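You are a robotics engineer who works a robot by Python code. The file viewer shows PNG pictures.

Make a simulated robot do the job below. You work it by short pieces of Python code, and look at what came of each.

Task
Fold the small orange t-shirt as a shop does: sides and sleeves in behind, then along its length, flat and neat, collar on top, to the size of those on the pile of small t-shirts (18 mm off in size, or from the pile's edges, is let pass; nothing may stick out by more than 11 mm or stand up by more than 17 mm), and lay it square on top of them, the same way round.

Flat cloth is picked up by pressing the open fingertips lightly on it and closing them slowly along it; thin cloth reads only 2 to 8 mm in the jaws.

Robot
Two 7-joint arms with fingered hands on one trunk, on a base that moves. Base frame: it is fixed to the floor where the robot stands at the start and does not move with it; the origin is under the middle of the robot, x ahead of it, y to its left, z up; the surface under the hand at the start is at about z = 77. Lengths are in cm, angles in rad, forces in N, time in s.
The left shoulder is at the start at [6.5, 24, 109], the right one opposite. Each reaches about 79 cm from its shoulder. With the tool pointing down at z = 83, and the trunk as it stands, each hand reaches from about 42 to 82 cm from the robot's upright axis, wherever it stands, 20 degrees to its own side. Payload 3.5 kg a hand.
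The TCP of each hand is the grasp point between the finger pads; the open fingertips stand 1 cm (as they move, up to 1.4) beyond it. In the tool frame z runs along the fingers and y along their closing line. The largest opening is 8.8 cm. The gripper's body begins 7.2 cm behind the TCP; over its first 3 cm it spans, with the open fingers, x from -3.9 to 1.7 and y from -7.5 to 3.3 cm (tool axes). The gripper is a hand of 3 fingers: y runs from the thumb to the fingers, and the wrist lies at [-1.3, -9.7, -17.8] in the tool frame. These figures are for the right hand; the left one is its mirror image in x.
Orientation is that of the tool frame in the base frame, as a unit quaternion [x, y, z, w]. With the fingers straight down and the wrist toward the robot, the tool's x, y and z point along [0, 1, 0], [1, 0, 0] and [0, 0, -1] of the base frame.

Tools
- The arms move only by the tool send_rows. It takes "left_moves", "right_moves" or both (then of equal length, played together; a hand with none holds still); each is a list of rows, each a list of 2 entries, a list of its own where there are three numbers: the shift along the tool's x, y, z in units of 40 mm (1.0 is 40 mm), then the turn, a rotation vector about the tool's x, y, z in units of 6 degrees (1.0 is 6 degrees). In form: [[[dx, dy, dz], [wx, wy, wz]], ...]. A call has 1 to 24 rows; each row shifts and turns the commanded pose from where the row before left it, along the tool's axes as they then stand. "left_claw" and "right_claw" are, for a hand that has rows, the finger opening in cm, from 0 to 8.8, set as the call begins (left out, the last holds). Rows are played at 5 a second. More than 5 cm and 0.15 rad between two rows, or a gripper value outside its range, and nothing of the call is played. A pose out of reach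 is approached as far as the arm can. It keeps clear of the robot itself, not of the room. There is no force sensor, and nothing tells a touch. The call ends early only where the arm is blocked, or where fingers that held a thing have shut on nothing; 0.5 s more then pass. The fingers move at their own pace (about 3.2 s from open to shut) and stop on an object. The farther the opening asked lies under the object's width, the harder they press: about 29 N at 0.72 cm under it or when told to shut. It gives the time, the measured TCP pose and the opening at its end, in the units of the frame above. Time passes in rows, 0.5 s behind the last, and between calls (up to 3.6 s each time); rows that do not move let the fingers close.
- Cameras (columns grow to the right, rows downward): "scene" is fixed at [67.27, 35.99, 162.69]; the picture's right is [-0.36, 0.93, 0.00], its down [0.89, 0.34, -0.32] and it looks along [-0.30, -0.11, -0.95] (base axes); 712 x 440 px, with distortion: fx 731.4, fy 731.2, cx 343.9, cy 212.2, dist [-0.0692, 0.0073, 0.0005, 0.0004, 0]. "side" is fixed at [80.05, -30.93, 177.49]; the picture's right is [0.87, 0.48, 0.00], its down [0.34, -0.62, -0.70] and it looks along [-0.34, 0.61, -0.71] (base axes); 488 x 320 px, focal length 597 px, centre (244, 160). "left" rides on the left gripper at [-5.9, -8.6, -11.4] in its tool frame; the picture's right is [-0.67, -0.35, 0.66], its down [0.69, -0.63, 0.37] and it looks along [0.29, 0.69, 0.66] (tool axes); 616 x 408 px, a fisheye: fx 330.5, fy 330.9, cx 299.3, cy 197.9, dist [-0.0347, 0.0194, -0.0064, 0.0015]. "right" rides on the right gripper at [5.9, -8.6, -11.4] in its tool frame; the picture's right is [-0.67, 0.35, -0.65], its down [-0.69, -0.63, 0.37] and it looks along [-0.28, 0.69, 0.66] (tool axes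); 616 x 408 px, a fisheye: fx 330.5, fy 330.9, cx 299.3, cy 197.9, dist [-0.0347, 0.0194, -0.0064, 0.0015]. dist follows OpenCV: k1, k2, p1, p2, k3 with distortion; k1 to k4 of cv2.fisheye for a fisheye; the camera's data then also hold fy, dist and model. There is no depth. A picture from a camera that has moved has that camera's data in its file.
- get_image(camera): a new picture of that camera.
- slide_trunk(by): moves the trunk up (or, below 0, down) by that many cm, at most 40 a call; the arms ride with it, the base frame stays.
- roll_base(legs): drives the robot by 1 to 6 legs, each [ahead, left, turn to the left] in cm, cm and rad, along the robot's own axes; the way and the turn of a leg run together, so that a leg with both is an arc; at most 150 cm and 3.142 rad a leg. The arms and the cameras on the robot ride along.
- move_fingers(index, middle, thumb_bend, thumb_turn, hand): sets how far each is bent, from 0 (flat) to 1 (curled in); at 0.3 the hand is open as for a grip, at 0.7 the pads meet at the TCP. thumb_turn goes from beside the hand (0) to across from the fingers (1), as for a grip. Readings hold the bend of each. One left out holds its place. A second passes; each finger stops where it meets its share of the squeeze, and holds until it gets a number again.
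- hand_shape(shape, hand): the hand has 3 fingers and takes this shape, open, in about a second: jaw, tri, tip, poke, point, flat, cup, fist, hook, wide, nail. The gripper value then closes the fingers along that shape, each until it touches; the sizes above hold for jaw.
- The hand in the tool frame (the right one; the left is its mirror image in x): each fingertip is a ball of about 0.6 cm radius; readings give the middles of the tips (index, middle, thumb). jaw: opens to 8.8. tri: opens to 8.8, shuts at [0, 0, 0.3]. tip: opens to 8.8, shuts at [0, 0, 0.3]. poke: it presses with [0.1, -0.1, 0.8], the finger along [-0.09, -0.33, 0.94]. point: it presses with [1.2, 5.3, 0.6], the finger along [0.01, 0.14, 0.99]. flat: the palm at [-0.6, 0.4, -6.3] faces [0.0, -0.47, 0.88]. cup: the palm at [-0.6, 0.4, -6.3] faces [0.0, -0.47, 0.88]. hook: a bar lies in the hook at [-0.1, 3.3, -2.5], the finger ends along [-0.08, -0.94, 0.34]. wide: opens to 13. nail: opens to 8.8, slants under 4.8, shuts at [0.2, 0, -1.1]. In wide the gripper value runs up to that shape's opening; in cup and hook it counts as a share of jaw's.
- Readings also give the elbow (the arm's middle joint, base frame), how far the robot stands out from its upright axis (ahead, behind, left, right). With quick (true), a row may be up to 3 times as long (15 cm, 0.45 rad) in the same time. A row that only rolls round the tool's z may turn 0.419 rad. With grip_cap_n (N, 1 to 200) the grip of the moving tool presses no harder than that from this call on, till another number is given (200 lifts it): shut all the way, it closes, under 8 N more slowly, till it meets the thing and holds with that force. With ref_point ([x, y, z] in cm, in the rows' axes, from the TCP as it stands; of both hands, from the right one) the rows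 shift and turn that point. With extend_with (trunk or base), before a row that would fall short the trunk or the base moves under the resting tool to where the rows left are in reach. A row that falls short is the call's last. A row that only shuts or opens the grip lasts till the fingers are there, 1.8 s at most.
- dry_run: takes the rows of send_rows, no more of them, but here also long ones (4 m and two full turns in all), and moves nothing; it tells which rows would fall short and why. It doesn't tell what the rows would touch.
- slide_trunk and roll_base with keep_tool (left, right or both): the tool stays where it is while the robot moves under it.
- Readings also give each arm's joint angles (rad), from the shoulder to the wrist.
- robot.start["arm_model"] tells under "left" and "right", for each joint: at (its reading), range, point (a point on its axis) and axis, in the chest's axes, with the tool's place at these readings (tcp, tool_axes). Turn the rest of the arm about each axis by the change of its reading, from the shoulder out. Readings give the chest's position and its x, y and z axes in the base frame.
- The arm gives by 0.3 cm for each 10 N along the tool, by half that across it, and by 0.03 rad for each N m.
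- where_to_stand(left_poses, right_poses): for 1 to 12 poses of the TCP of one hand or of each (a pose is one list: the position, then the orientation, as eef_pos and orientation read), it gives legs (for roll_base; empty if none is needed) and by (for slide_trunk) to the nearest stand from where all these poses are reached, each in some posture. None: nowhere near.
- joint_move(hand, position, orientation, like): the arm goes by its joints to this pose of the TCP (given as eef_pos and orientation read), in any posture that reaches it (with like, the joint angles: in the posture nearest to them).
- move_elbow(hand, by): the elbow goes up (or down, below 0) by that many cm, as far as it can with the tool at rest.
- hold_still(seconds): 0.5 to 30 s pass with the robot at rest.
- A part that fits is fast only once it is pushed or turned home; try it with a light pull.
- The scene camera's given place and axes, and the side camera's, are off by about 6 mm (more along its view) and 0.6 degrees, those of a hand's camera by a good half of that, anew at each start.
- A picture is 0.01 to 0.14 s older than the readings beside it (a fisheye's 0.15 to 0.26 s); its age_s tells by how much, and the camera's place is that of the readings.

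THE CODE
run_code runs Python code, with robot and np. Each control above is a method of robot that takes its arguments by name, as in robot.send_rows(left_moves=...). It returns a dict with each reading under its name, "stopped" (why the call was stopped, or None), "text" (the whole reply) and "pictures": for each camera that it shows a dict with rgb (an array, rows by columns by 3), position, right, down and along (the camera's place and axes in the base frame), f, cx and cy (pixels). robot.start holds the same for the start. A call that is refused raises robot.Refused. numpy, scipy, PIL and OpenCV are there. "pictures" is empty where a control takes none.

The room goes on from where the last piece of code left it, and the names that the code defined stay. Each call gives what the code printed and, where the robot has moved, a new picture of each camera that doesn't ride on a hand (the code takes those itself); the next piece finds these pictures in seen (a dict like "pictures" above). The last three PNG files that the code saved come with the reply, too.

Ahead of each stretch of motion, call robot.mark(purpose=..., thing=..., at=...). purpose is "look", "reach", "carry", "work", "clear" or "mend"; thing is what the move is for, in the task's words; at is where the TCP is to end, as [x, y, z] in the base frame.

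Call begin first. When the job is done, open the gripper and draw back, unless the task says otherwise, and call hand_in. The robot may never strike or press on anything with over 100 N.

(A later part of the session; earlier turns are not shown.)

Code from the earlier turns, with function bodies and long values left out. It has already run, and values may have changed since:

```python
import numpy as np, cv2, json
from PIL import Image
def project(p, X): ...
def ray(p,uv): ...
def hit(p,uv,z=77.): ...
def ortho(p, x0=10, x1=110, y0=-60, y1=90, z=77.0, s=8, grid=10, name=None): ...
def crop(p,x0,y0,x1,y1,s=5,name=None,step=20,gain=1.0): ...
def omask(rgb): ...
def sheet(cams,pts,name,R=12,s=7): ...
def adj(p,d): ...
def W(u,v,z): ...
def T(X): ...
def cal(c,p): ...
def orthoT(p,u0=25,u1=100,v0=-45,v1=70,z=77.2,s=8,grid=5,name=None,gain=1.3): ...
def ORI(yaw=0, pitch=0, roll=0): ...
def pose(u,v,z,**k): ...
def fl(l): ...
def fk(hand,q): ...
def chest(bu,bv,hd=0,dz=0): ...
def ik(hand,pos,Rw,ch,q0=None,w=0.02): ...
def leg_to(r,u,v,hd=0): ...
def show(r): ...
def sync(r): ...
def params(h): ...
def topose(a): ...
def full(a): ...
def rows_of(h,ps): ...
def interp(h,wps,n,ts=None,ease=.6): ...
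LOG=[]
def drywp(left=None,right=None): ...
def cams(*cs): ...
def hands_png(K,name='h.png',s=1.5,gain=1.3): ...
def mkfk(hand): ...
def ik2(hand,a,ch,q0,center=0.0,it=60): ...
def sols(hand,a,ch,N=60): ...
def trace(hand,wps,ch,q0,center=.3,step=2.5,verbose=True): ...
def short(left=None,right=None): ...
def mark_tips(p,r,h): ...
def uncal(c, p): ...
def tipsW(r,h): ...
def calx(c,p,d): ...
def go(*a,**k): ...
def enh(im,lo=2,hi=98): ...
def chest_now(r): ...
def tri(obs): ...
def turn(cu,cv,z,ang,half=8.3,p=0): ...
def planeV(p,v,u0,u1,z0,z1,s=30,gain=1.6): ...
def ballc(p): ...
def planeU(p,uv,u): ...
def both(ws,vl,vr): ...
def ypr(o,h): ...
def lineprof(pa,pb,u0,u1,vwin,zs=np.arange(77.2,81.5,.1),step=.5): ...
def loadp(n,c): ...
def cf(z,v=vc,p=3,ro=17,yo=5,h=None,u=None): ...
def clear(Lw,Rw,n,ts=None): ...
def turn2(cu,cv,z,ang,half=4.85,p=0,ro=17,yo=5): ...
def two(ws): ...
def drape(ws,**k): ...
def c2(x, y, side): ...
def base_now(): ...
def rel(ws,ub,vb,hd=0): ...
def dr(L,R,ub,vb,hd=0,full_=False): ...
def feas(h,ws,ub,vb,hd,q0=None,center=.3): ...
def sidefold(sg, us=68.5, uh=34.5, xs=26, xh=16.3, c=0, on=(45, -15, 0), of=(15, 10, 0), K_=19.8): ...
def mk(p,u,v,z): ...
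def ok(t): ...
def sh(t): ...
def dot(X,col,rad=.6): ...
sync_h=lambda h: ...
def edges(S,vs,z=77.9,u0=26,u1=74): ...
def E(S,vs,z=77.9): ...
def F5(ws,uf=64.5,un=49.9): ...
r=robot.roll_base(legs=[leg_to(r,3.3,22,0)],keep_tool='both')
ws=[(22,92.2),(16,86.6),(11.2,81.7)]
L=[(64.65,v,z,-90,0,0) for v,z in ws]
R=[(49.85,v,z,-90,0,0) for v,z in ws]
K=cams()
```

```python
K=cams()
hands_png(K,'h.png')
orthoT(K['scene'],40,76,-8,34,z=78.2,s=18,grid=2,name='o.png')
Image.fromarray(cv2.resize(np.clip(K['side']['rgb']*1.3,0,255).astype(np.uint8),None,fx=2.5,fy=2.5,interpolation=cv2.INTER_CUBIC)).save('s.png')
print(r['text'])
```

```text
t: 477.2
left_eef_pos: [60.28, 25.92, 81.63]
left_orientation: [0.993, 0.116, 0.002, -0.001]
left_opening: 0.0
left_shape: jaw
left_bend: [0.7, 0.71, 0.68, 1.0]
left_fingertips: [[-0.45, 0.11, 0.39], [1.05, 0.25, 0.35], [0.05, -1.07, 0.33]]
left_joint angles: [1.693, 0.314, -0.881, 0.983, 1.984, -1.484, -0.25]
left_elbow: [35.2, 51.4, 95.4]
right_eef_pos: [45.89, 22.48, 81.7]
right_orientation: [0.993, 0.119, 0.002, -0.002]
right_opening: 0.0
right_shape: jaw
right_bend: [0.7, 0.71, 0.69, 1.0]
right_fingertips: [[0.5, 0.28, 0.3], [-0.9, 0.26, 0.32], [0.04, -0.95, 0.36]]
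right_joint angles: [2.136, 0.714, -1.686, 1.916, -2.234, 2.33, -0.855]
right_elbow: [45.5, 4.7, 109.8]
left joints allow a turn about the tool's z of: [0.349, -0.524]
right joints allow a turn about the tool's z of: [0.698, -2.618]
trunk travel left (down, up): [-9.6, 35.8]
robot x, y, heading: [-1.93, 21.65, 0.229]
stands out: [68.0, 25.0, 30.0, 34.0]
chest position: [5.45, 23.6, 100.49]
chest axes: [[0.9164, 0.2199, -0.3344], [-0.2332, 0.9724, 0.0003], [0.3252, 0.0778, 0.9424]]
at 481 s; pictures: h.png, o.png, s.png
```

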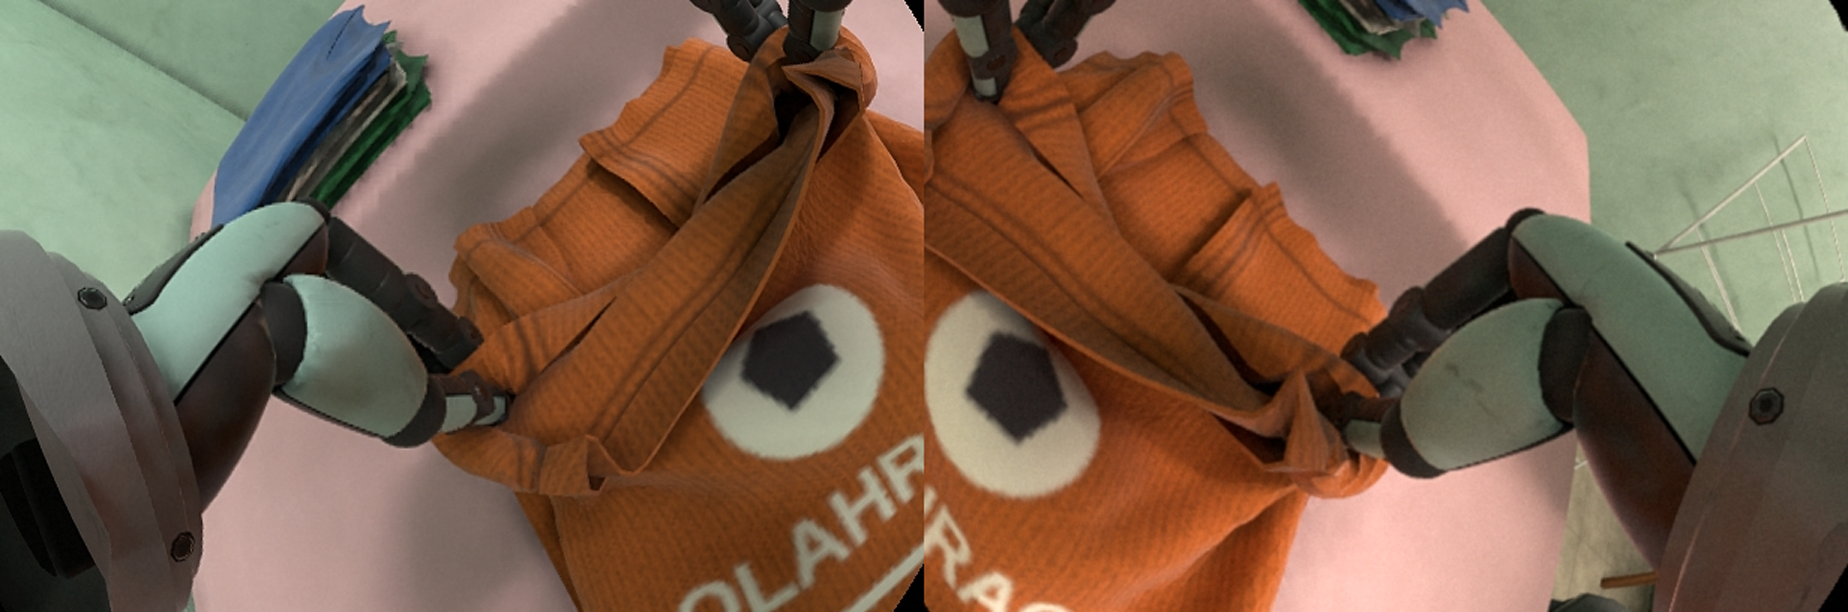

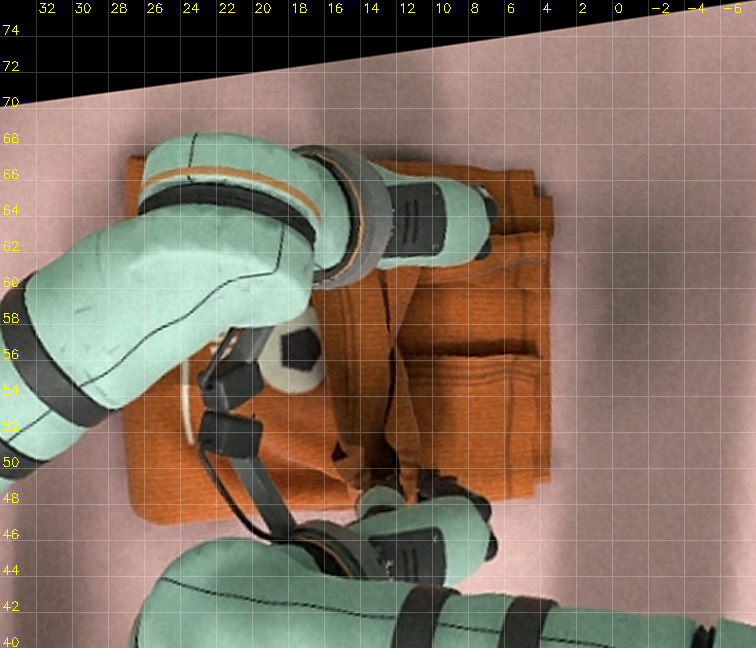

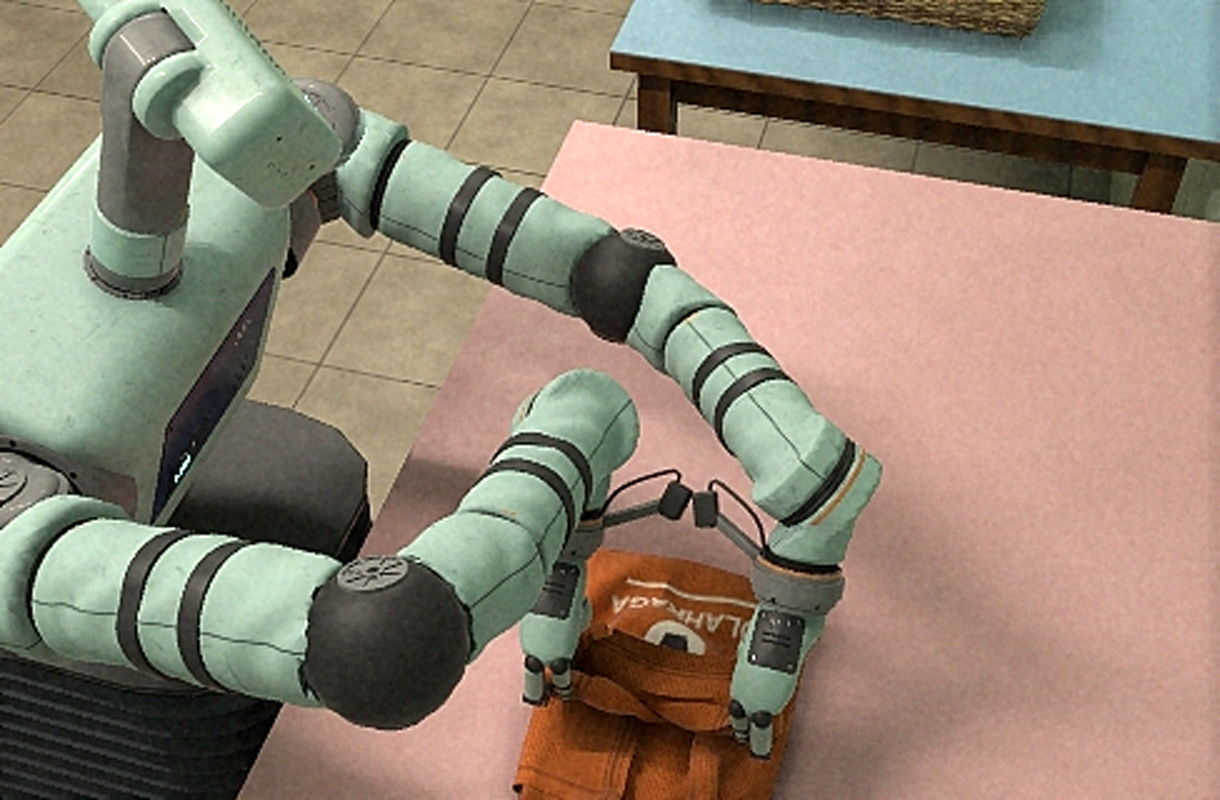

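```python
mk('work',64.65,10.1,80.8)
go([(64.65,10.1,80.8,-90,0,0)],[(49.85,10.1,80.8,-90,0,0)],n=4)
mk('work',64.65,7.3,80.7)
go([(64.65,7.3,80.7,-90,3,0)],[(49.85,7.3,80.7,-90,3,0)],n=9,ease=0,left_claw=5,right_claw=5)
K=cams()
hands_png(K,'h.png')
orthoT(K['scene'],40,76,-8,34,z=78.2,s=18,grid=2,name='o.png')
Image.fromarray(cv2.resize(np.clip(K['side']['rgb']*1.3,0,255).astype(np.uint8),None,fx=2.5,fy=2.5,interpolation=cv2.INTER_CUBIC)).save('s.png')
```

```text
t 482.3 stopped None
left [64.62 10.12 80.76] ypr [-90.2  -0.2   0.3] open 0.0 bend [0.7, 0.71, 0.68, 1.0] 
    tips [[64.09, 9.96, 80.42], [65.67, 9.87, 80.41], [64.67, 11.2, 80.43]] 
    q [1.695, 0.279, -0.887, 0.942, 1.965, -1.464, -0.269] elb [46.  40.7 95.1]
right [49.85 10.05 80.76] ypr [-89.7  -0.1   0.2] open 0.0 bend [0.7, 0.71, 0.69, 1.0] 
    tips [[50.36, 9.77, 80.46], [48.96, 9.79, 80.44], [49.89, 11.0, 80.4]] 
    q [2.115, 0.738, -1.7, 1.943, -2.25, 2.309, -0.84] elb [ 45.3  -7.  109.3]
base [ 3.2 21.5] -0.4 chest z 100.49
  err left [-0.03  0.02 -0.04]
  err right [ 0.   -0.05 -0.04]
t 484.8 stopped None
left [64.64  7.3  80.65] ypr [-90.1   3.   -0.2] open 4.96 bend [0.47, 0.47, 0.48, 1.0] 
    tips [[64.14, 4.17, 80.52], [65.58, 4.25, 80.52], [64.62, 10.53, 80.24]] 
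    q [1.709, 0.202, -0.859, 0.843, 1.953, -1.41, -0.332] elb [45.5 38.4 95.1]
right [49.86  7.24 80.69] ypr [-89.8   2.8  -0.1] open 4.84 bend [0.48, 0.47, 0.49, 1.0] 
    tips [[50.38, 4.09, 80.55], [48.87, 4.17, 80.57], [49.82, 10.49, 80.37]] 
    q [2.135, 0.787, -1.761, 1.981, -2.264, 2.313, -0.864] elb [ 44.8  -8.3 110. ]
base [ 3.2 21.5] -0.4 chest z 100.49
  err left [-0.01  0.   -0.05]
  err right [ 0.01 -0.06 -0.01]
at 485 s; pictures: scene, side, h.png, o.png, s.png
```

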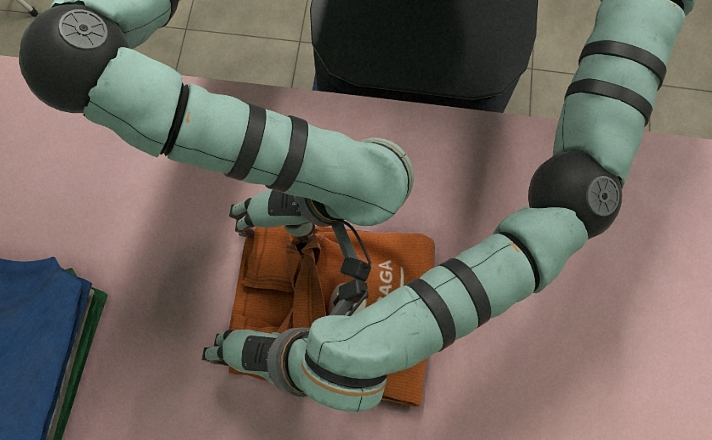

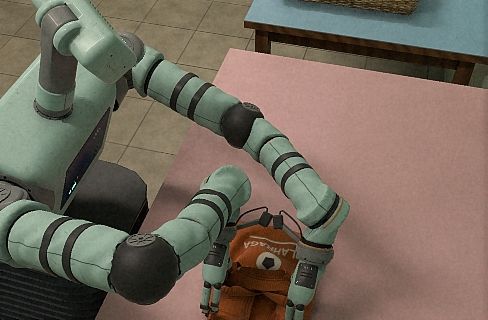

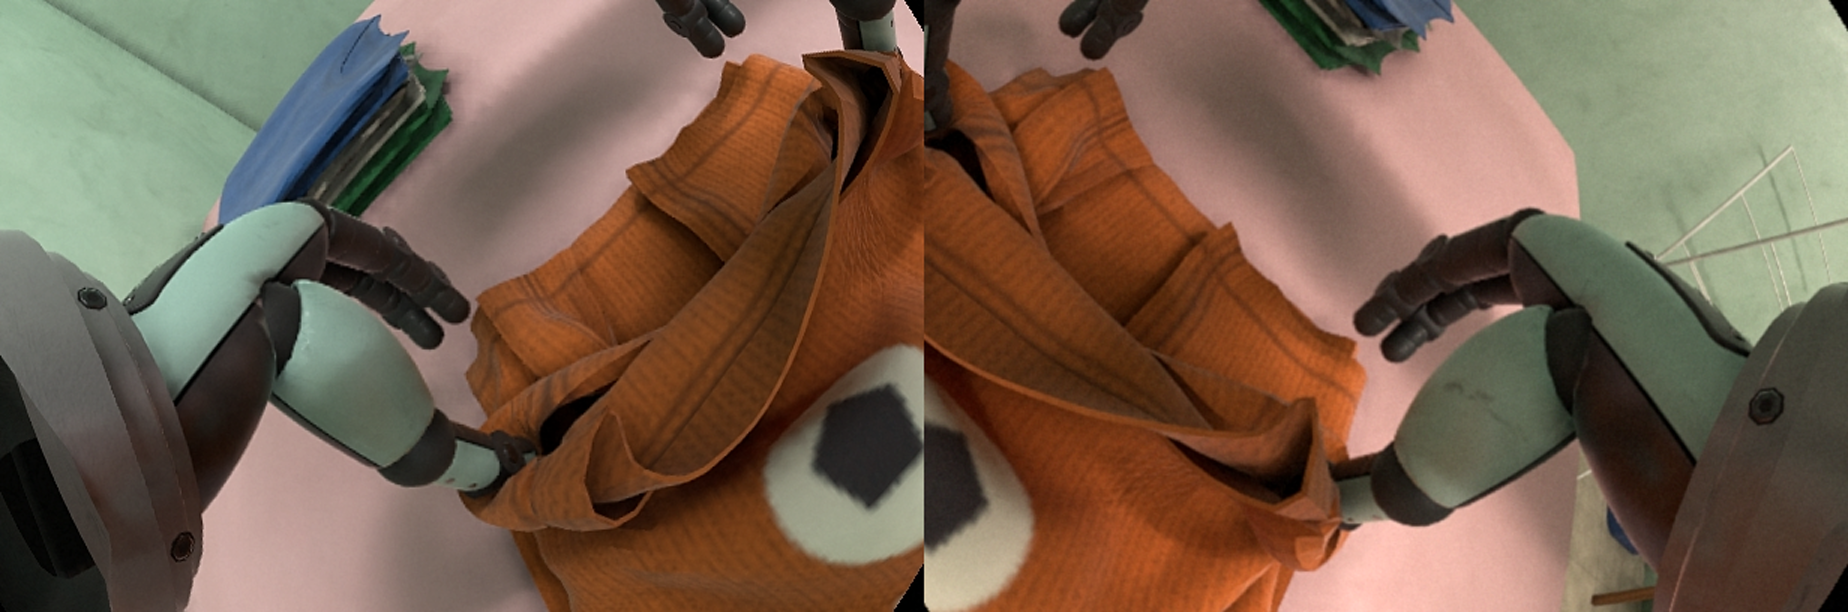

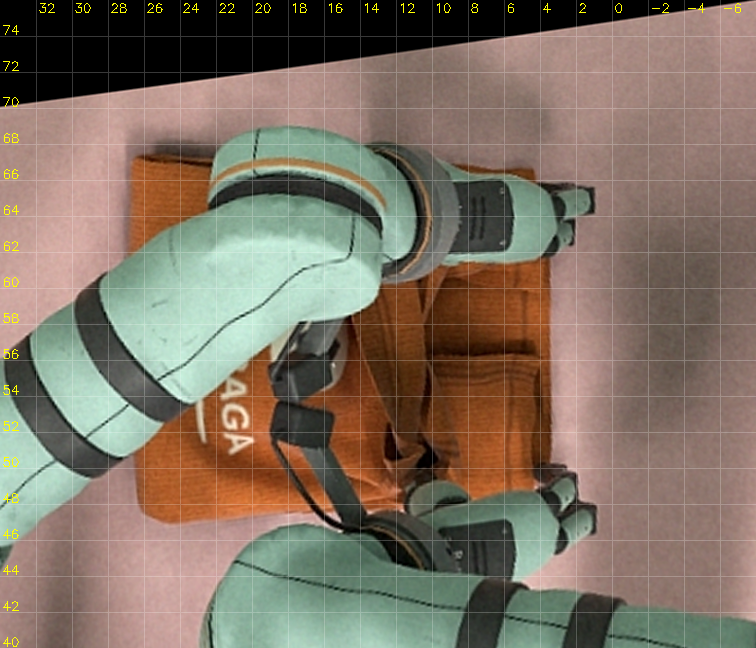

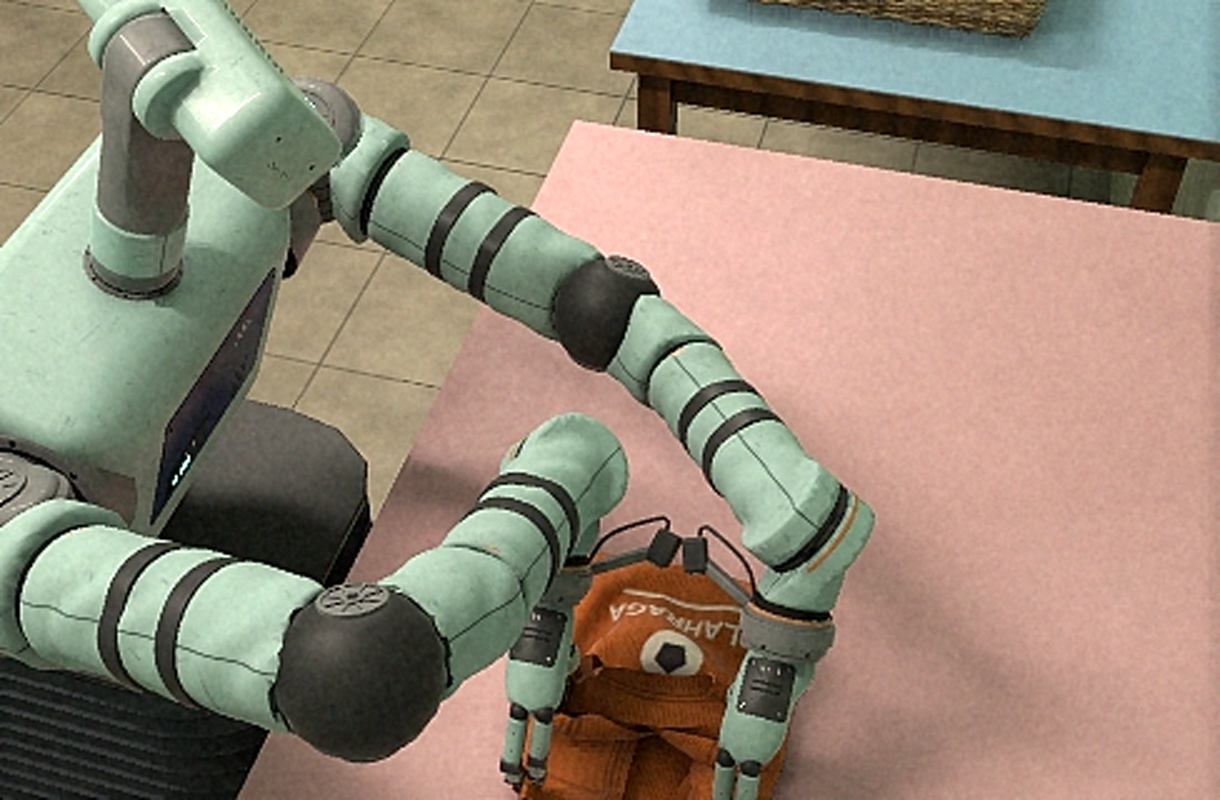

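```python
print(short([(64.65,4,80.7,-90,6,0),(64.65,1.0,80.7,-90,9,0)],[(49.85,4,80.7,-90,6,0),(49.85,1.0,80.7,-90,9,0)]))
mk('work',64.65,1.5,80.7)
go([(64.65,1.5,80.75,-90,8,0)],[(49.85,1.5,80.75,-90,8,0)],n=8)
K=cams()
hands_png(K,'h.png')
orthoT(K['scene'],40,76,-8,34,z=78.2,s=18,grid=2,name='o.png')
Image.fromarray(cv2.resize(np.clip(K['side']['rgb']*1.3,0,255).astype(np.uint8),None,fx=2.5,fy=2.5,interpolation=cv2.INTER_CUBIC)).save('s.png')
```

```text
every row is in reach
t 487.6 stopped None
left [64.59  1.55 80.65] ypr [-90.4   7.8   0.1] open 4.96 bend [0.47, 0.47, 0.48, 1.0] 
    tips [[64.06, -1.58, 80.78], [65.51, -1.51, 80.79], [64.59, 4.73, 79.97]] 
    q [1.789, 0.014, -0.792, 0.548, 1.943, -1.311, -0.515] elb [43.8 32.7 96.3]
right [49.86  1.39 80.71] ypr [-89.8   7.9   0.3] open 4.84 bend [0.48, 0.47, 0.49, 1.0] 
    tips [[50.38, -1.76, 80.86], [48.87, -1.68, 80.86], [49.82, 4.6, 80.1]] 
    q [2.178, 0.899, -1.887, 2.068, -2.316, 2.306, -0.901] elb [ 43.5 -11.3 111.3]
base [ 3.2 21.5] -0.4 chest z 100.49
  err left [-0.06  0.05 -0.1 ]
  err right [ 0.01 -0.11 -0.04]
at 488 s; pictures: scene, side, h.png, o.png, s.png
```

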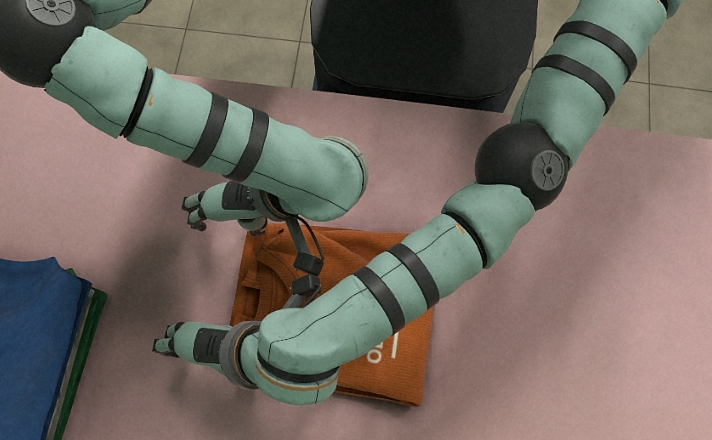

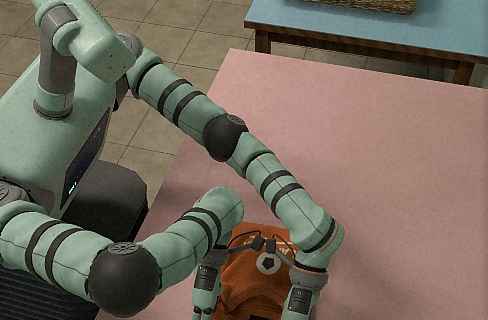

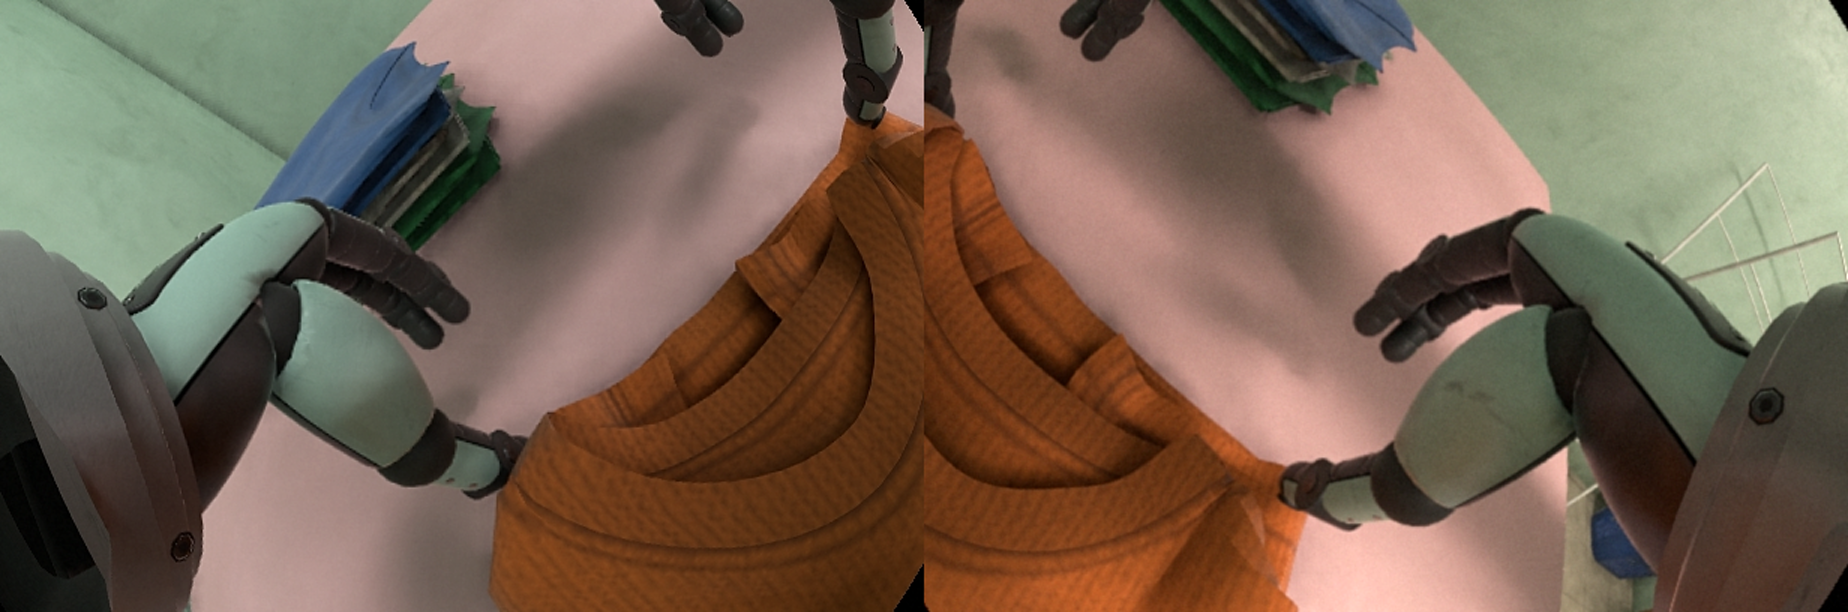

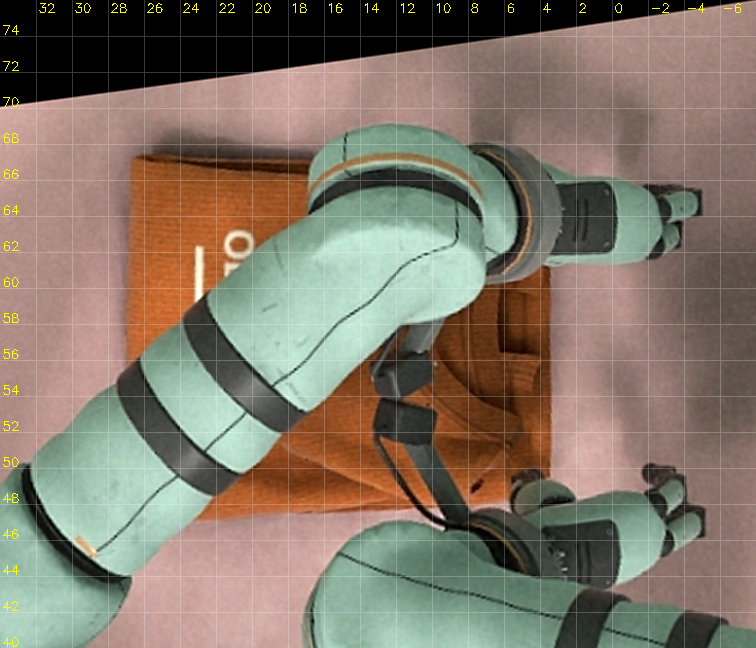

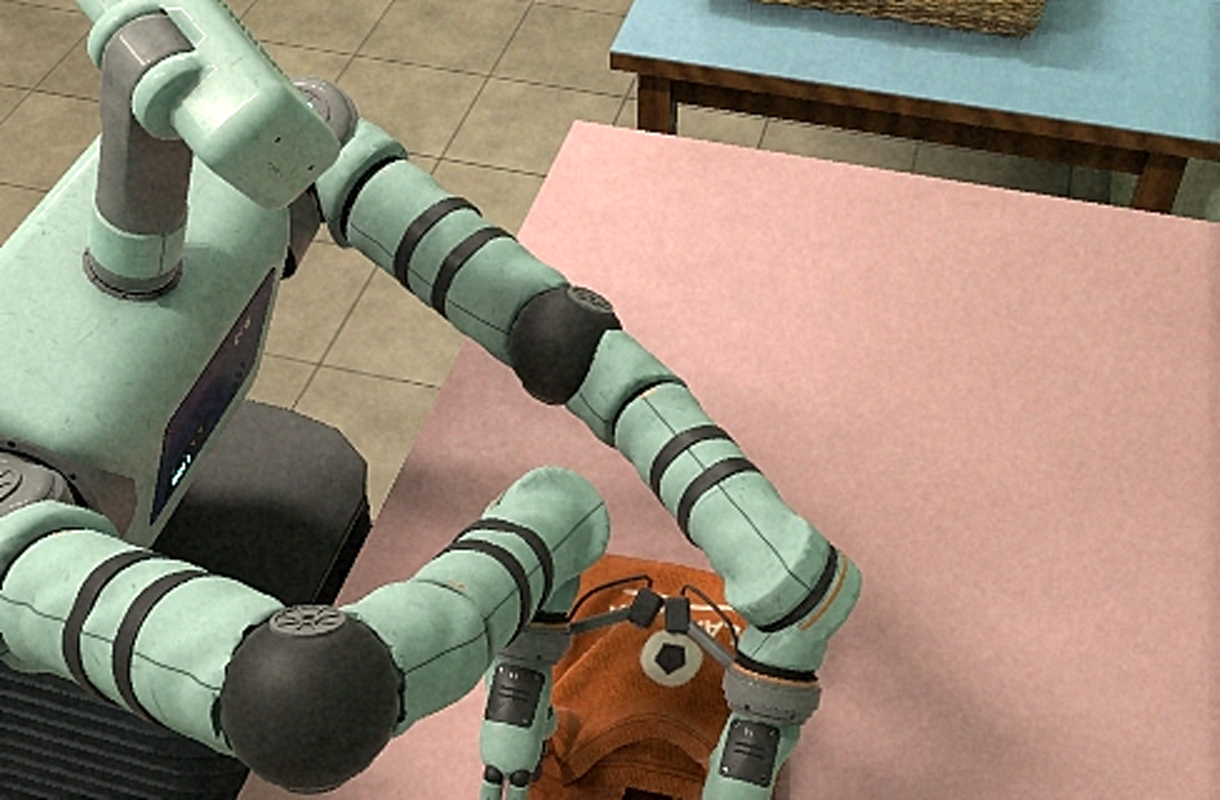

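```python
L=[(64.6,0.2,83.5,-90,8,0),(62,8,92,-60,4,0),(54,32,96,0,0,0)]
R=[(49.85,0.0,83.5,-90,8,0),(50,-4,91,-55,4,0),(52,-3,96,0,0,0)]
print(short(L,R))
mk('clear',54,32,96)
go(L,R,n=18)
K=cams()
hands_png(K,'h.png')
orthoT(K['scene'],40,76,-8,34,z=78.6,s=22,grid=2,name='o.png')
Image.fromarray(cv2.resize(np.clip(K['side']['rgb']*1.3,0,255).astype(np.uint8),None,fx=2.5,fy=2.5,interpolation=cv2.INTER_CUBIC)).save('s.png')
```

```text
every row is in reach
Traceback (most recent call last):
  File "code209", line 5, in <module>
    go(L,R,n=18)
    ~~^^^^^^^^^^
  File "code26", line 4, in go
    o=_go(*a,**k)
  File "code12", line 34, in go
    r=robot.send_rows(**mv,**kw); LOG.append(r)
Refused: row 6 steps farther than a row can; nothing moved
at 488 s; pictures: scene, side
```

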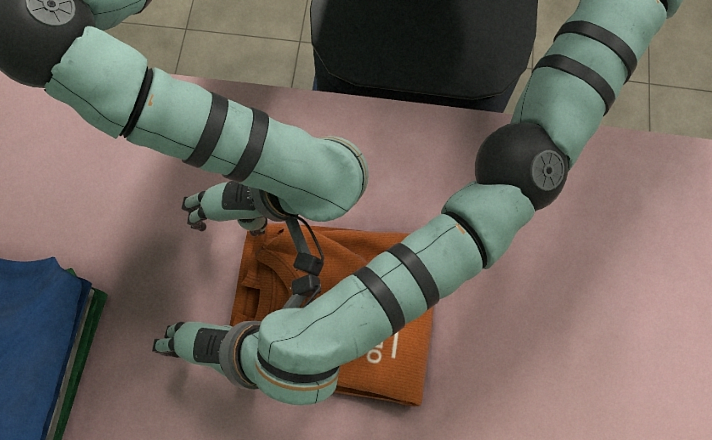

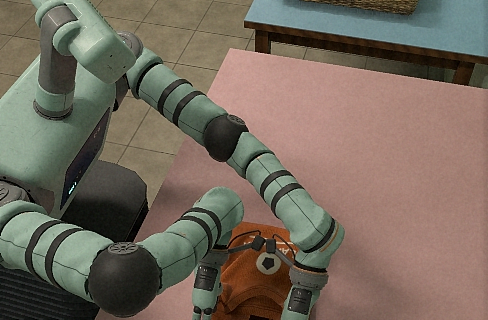

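```python
L=[(64.6,0.3,83.5,-90,8,0),(63,11,92,-62,4,0),(54,32,96,0,0,0)]
R=[(49.85,0.0,83.5,-90,8,0),(50,-4,91,-60,4,0),(52,-3,96,0,0,0)]
mk('clear',54,32,96)
go(L,R,n=22,ease=.3)
K=cams()
hands_png(K,'h.png')
orthoT(K['scene'],40,76,-8,34,z=78.6,s=22,grid=2,name='o.png')
Image.fromarray(cv2.resize(np.clip(K['side']['rgb']*1.3,0,255).astype(np.uint8),None,fx=2.5,fy=2.5,interpolation=cv2.INTER_CUBIC)).save('s.png')
```

```text
t 493.2 stopped None
left [53.94 31.97 95.96] ypr [-0.2  0.3  0.1] open 4.96 bend [0.47, 0.47, 0.48, 1.0] 
    tips [[57.06, 31.46, 95.69], [56.99, 32.9, 95.7], [50.7, 31.96, 95.7]] 
    q [2.138, 1.176, -1.281, 2.194, 1.944, -1.85, 2.098] elb [ 39.1  61.7 112.7]
right [51.95 -3.11 95.95] ypr [-0.3  0.   0.3] open 4.84 bend [0.48, 0.47, 0.49, 1.0] 
    tips [[55.09, -2.62, 95.66], [55.0, -4.13, 95.68], [48.69, -3.13, 95.79]] 
    q [2.541, 1.728, -1.836, 2.339, -2.105, 1.457, -2.395] elb [ 25.1 -27.7 113.8]
base [ 3.2 21.5] -0.4 chest z 100.52
  err left [-0.06 -0.03 -0.04]
  err right [-0.05 -0.11 -0.05]
at 493 s; pictures: scene, side, h.png, o.png, s.png
```

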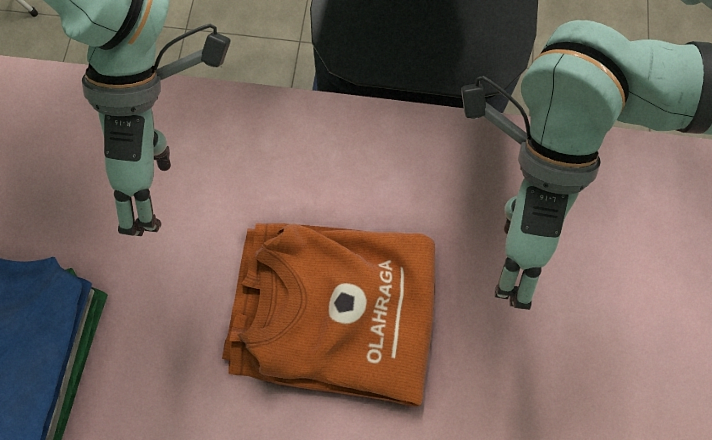

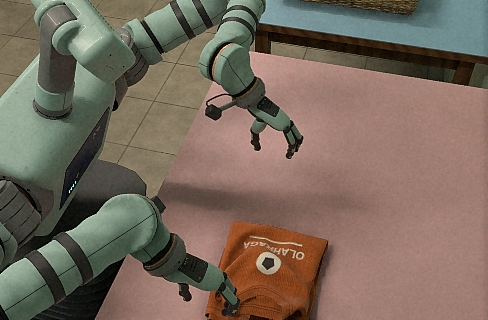

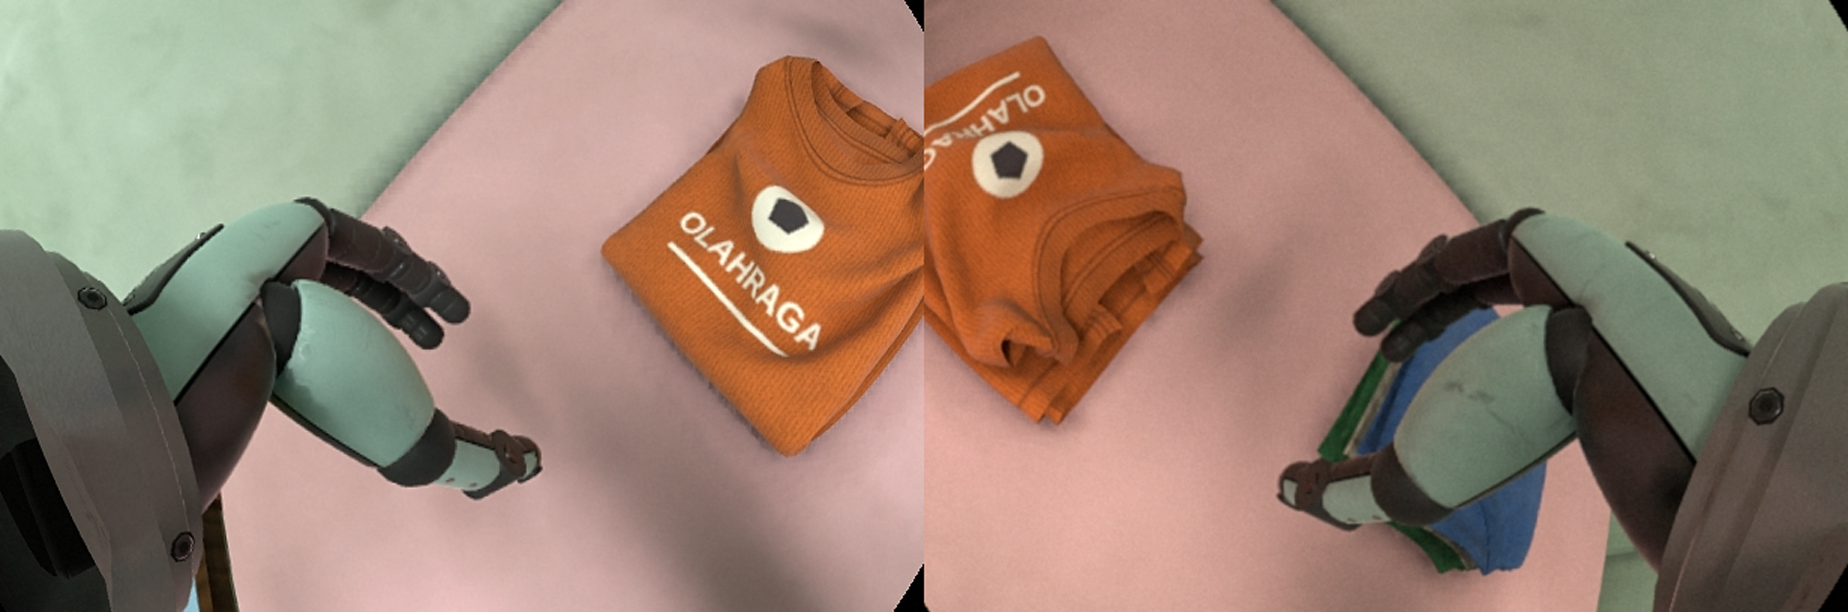

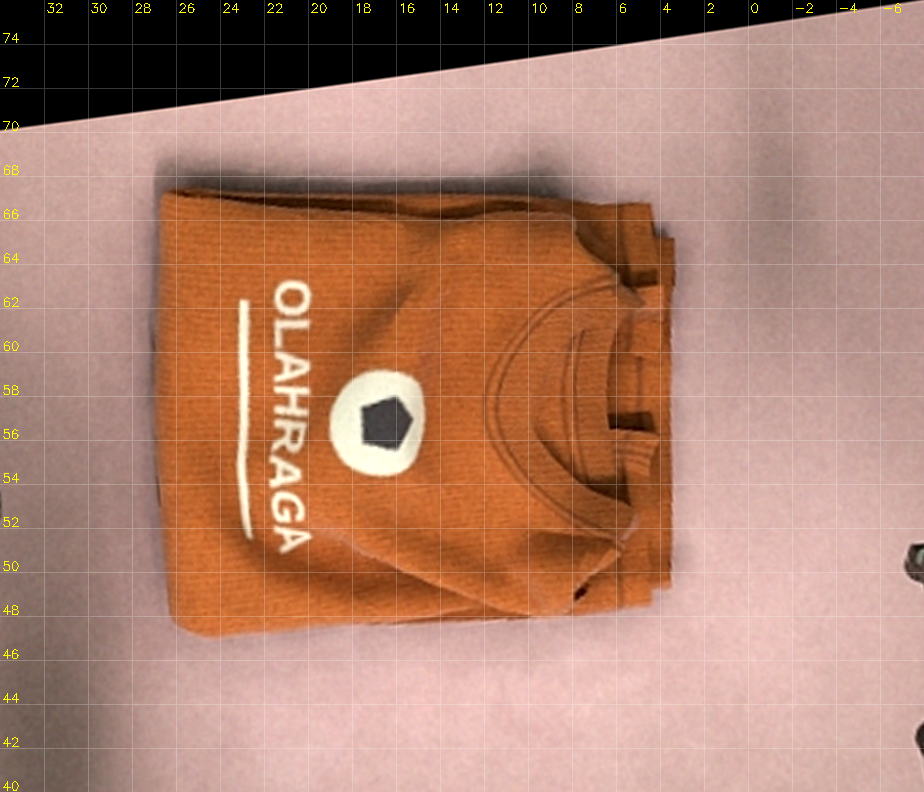

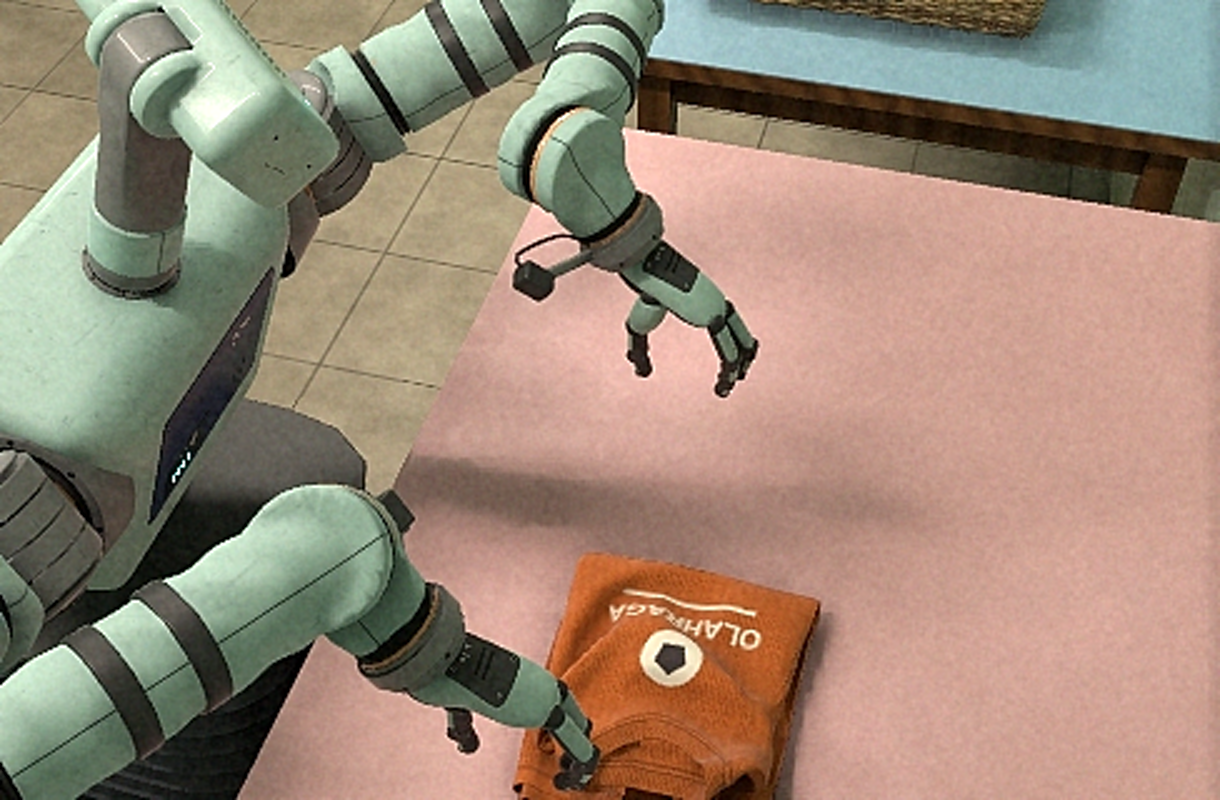

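```python
def cr(p,x0,y0,x1,y1,s=5,gain=1.5,name='c.png',grid=20):
    im=np.clip(p['rgb'][y0:y1,x0:x1]*gain,0,255).astype(np.uint8)
    im=cv2.resize(im,None,fx=s,fy=s,interpolation=cv2.INTER_CUBIC)
    if grid:
        for x in range((x0//grid+1)*grid,x1,grid):
            c=int((x-x0+.5)*s); cv2.line(im,(c,0),(c,8),(255,255,0),1); cv2.putText(im,str(x),(c+2,20),0,.45,(255,255,0),1)
        for y in range((y0//grid+1)*grid,y1,grid):
            c=int((y-y0+.5)*s); cv2.line(im,(0,c),(8,c),(255,255,0),1); cv2.putText(im,str(y),(10,c+4),0,.45,(255,255,0),1)
    Image.fromarray(im).save(name); return im
cr(K['right'],0,10,220,300,s=4,name='a.png');cr(K['left'],390,20,616,320,s=4,name='b.png');cr(K['scene'],210,210,450,420,s=4.5,name='c.png');
```

```text
at 493 s; pictures: a.png, b.png, c.png
```

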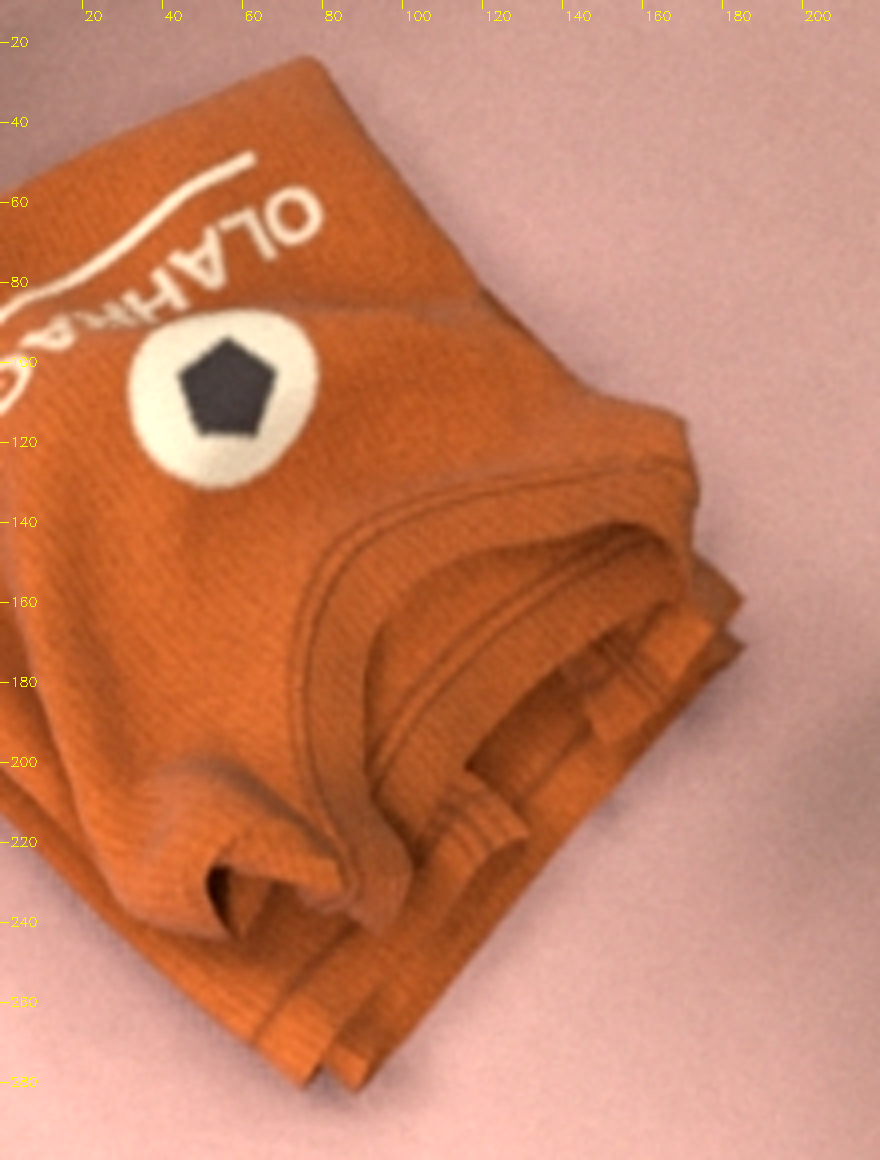

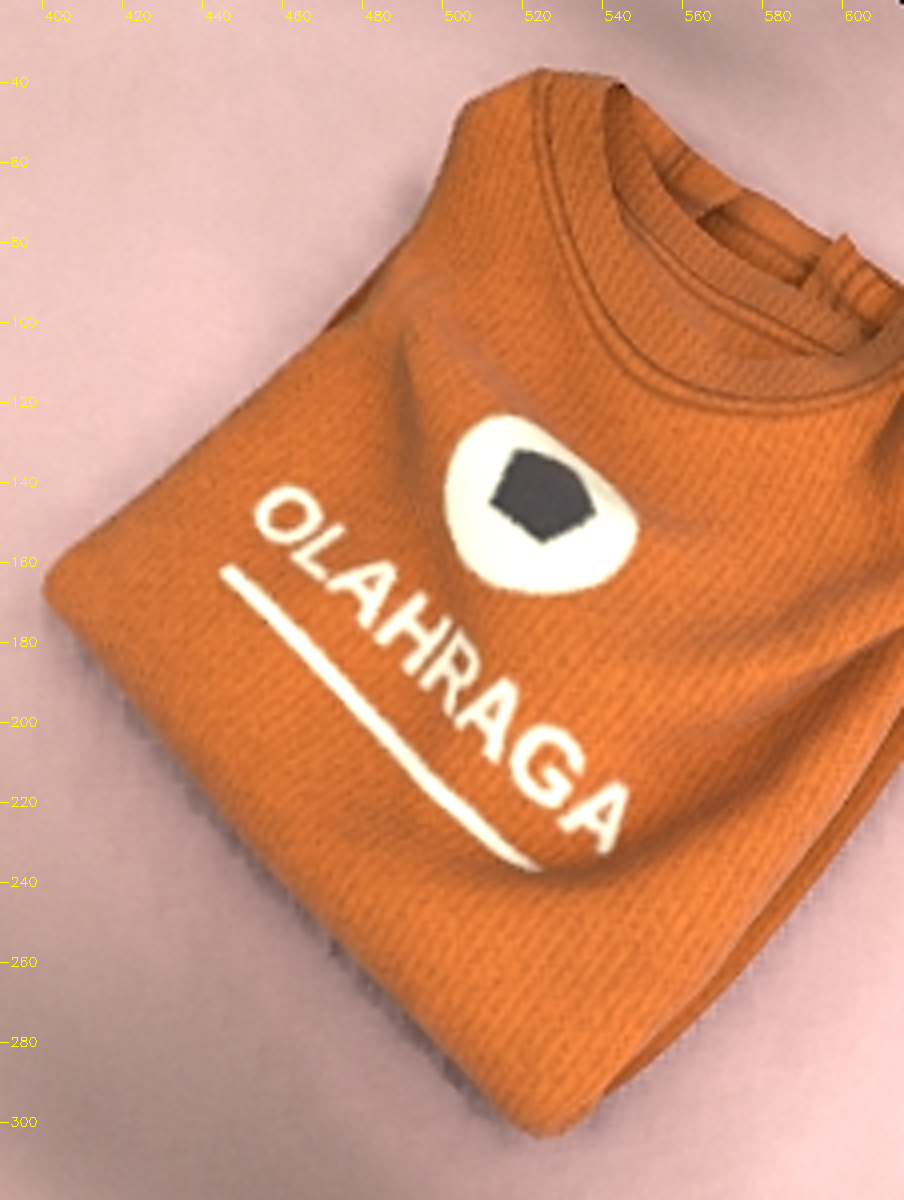

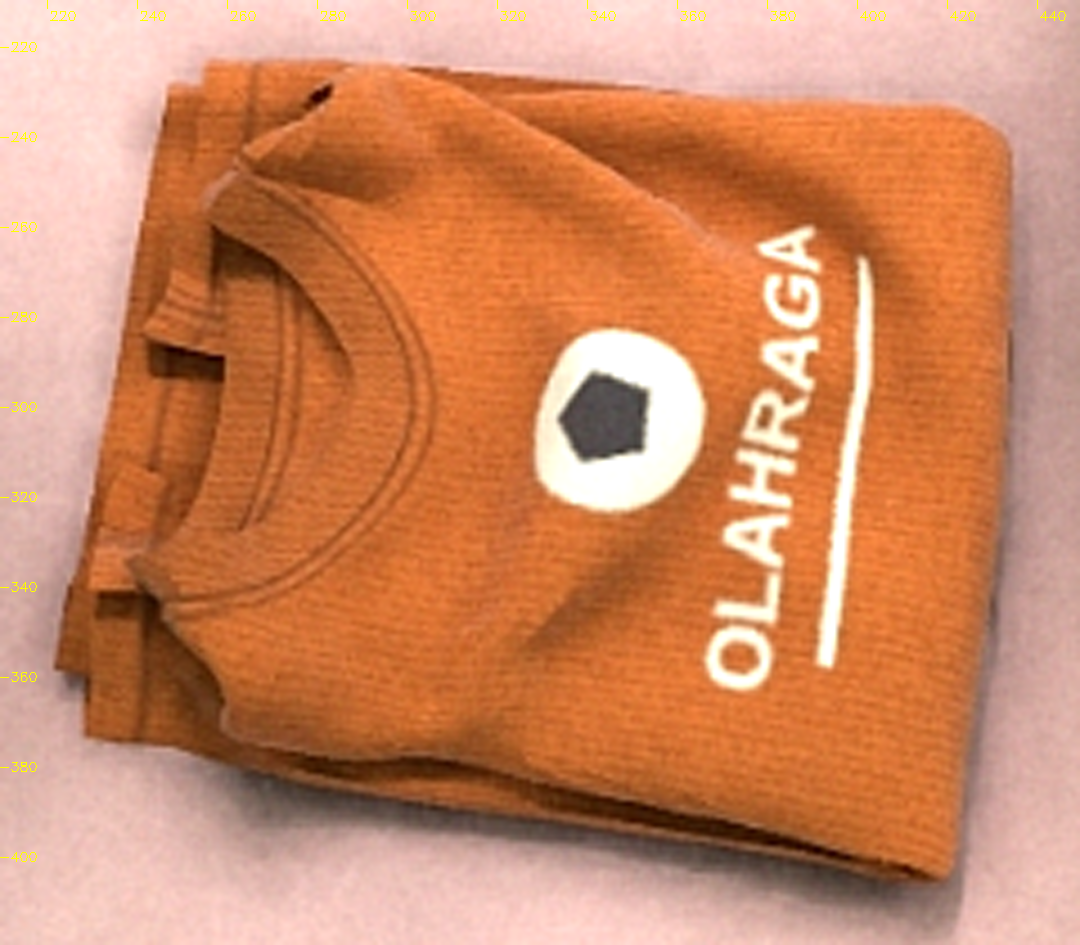

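```python
S=K['scene'];Lc=K['left'];Rc=K['right'];Sd=K['side']
A=np.array
def px(x0,y0,s,x,y): return A([x0+x/s-.5,y0+y/s-.5])
a=lambda x,y:px(0,10,4,x,y); b=lambda x,y:px(390,20,4,x,y); c=lambda x,y:px(210,210,4.5,x,y)
print('ball',tri([(S,c(607,417)),(Lc,b(543,495)),(Rc,a(228,390))]))
print('line far',tri([(S,c(825,665)),(Lc,b(222,570)),(Rc,a(254,157))]))
print('line near',tri([(S,c(864,258)),(Lc,b(540,870))]))
print('O',tri([(S,c(738,662)),(Lc,b(285,513)),(Rc,a(293,213))]))
print('G',tri([(S,c(785,300)),(Lc,b(555,765))]))
print('far seam end',tri([(S,c(162,605)),(Lc,b(545,70)),(Rc,a(693,462))]))
print('far sh corner',tri([(S,c(225,730)),(Lc,b(465,108)),(Rc,a(680,418))]))
print('far tip',tri([(S,c(130,565)),(Lc,b(622,80)),(Rc,a(692,590))]))
print('near tip',tri([(S,c(205,205)),(Rc,a(385,930))]))
print('near seam end',tri([(S,c(240,165)),(Rc,a(345,890))]))
print('near hole',tri([(S,c(320,95)),(Rc,a(218,890))]))
print('hem near',tri([(S,c(168,86)),(Rc,a(358,1092))]), tri([(S,c(206,62)),(Rc,a(306,1088))]))
print('hem far',tri([(S,c(56,667)),(Rc,a(746,648))]), tri([(S,c(85,737)),(Rc,a(745,600))]))
print('flap near',tri([(S,c(142,333)),(Rc,a(527,838))]))
print('fold far',tri([(S,c(948,878)),(Lc,b(45,595)),(Rc,a(310,58))]))
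```

```text
ball (array([57.28, 16.46, 80.98]), [1.1, 0.5, 1.2])
line far (array([62.65, 22.78, 80.2 ]), [0.9, 0.6, 0.9])
line near (array([51.86, 22.52, 79.99]), [0.8, 1.1])
O (array([62.75, 20.62, 79.8 ]), [0.4, 0.4, 0.4])
G (array([53.26, 20.66, 79.91]), [0.4, 0.5])
far seam end (array([63.81,  6.86, 83.05]), [3.3, 2.4, 2.2])
far sh corner (array([66.24,  8.37, 81.28]), [1.0, 0.7, 1.3])
far tip (array([62.68,  5.09, 81.38]), [1.5, 1.3, 1.9])
near tip (array([52.34,  4.96, 78.03]), [0.1, 0.1])
near seam end (array([51.71,  6.01, 80.19]), [0.3, 0.4])
near hole (array([49.63,  7.87, 80.63]), [0.0, 0.1])
hem near (array([49.14,  3.26, 77.83]), [0.6, 0.9]) (array([48.37,  4.19, 77.96]), [0.7, 0.9])
hem far (array([65.05,  3.15, 77.76]), [0.8, 0.8]) (array([66.65,  4.12, 77.15]), [0.7, 0.7])
flap near (array([56.19,  3.94, 78.58]), [0.6, 0.7])
fold far (array([67.33, 26.47, 78.76]), [1.3, 1.2, 2.0])
at 493 s; pictures: none, as the robot has not moved
```

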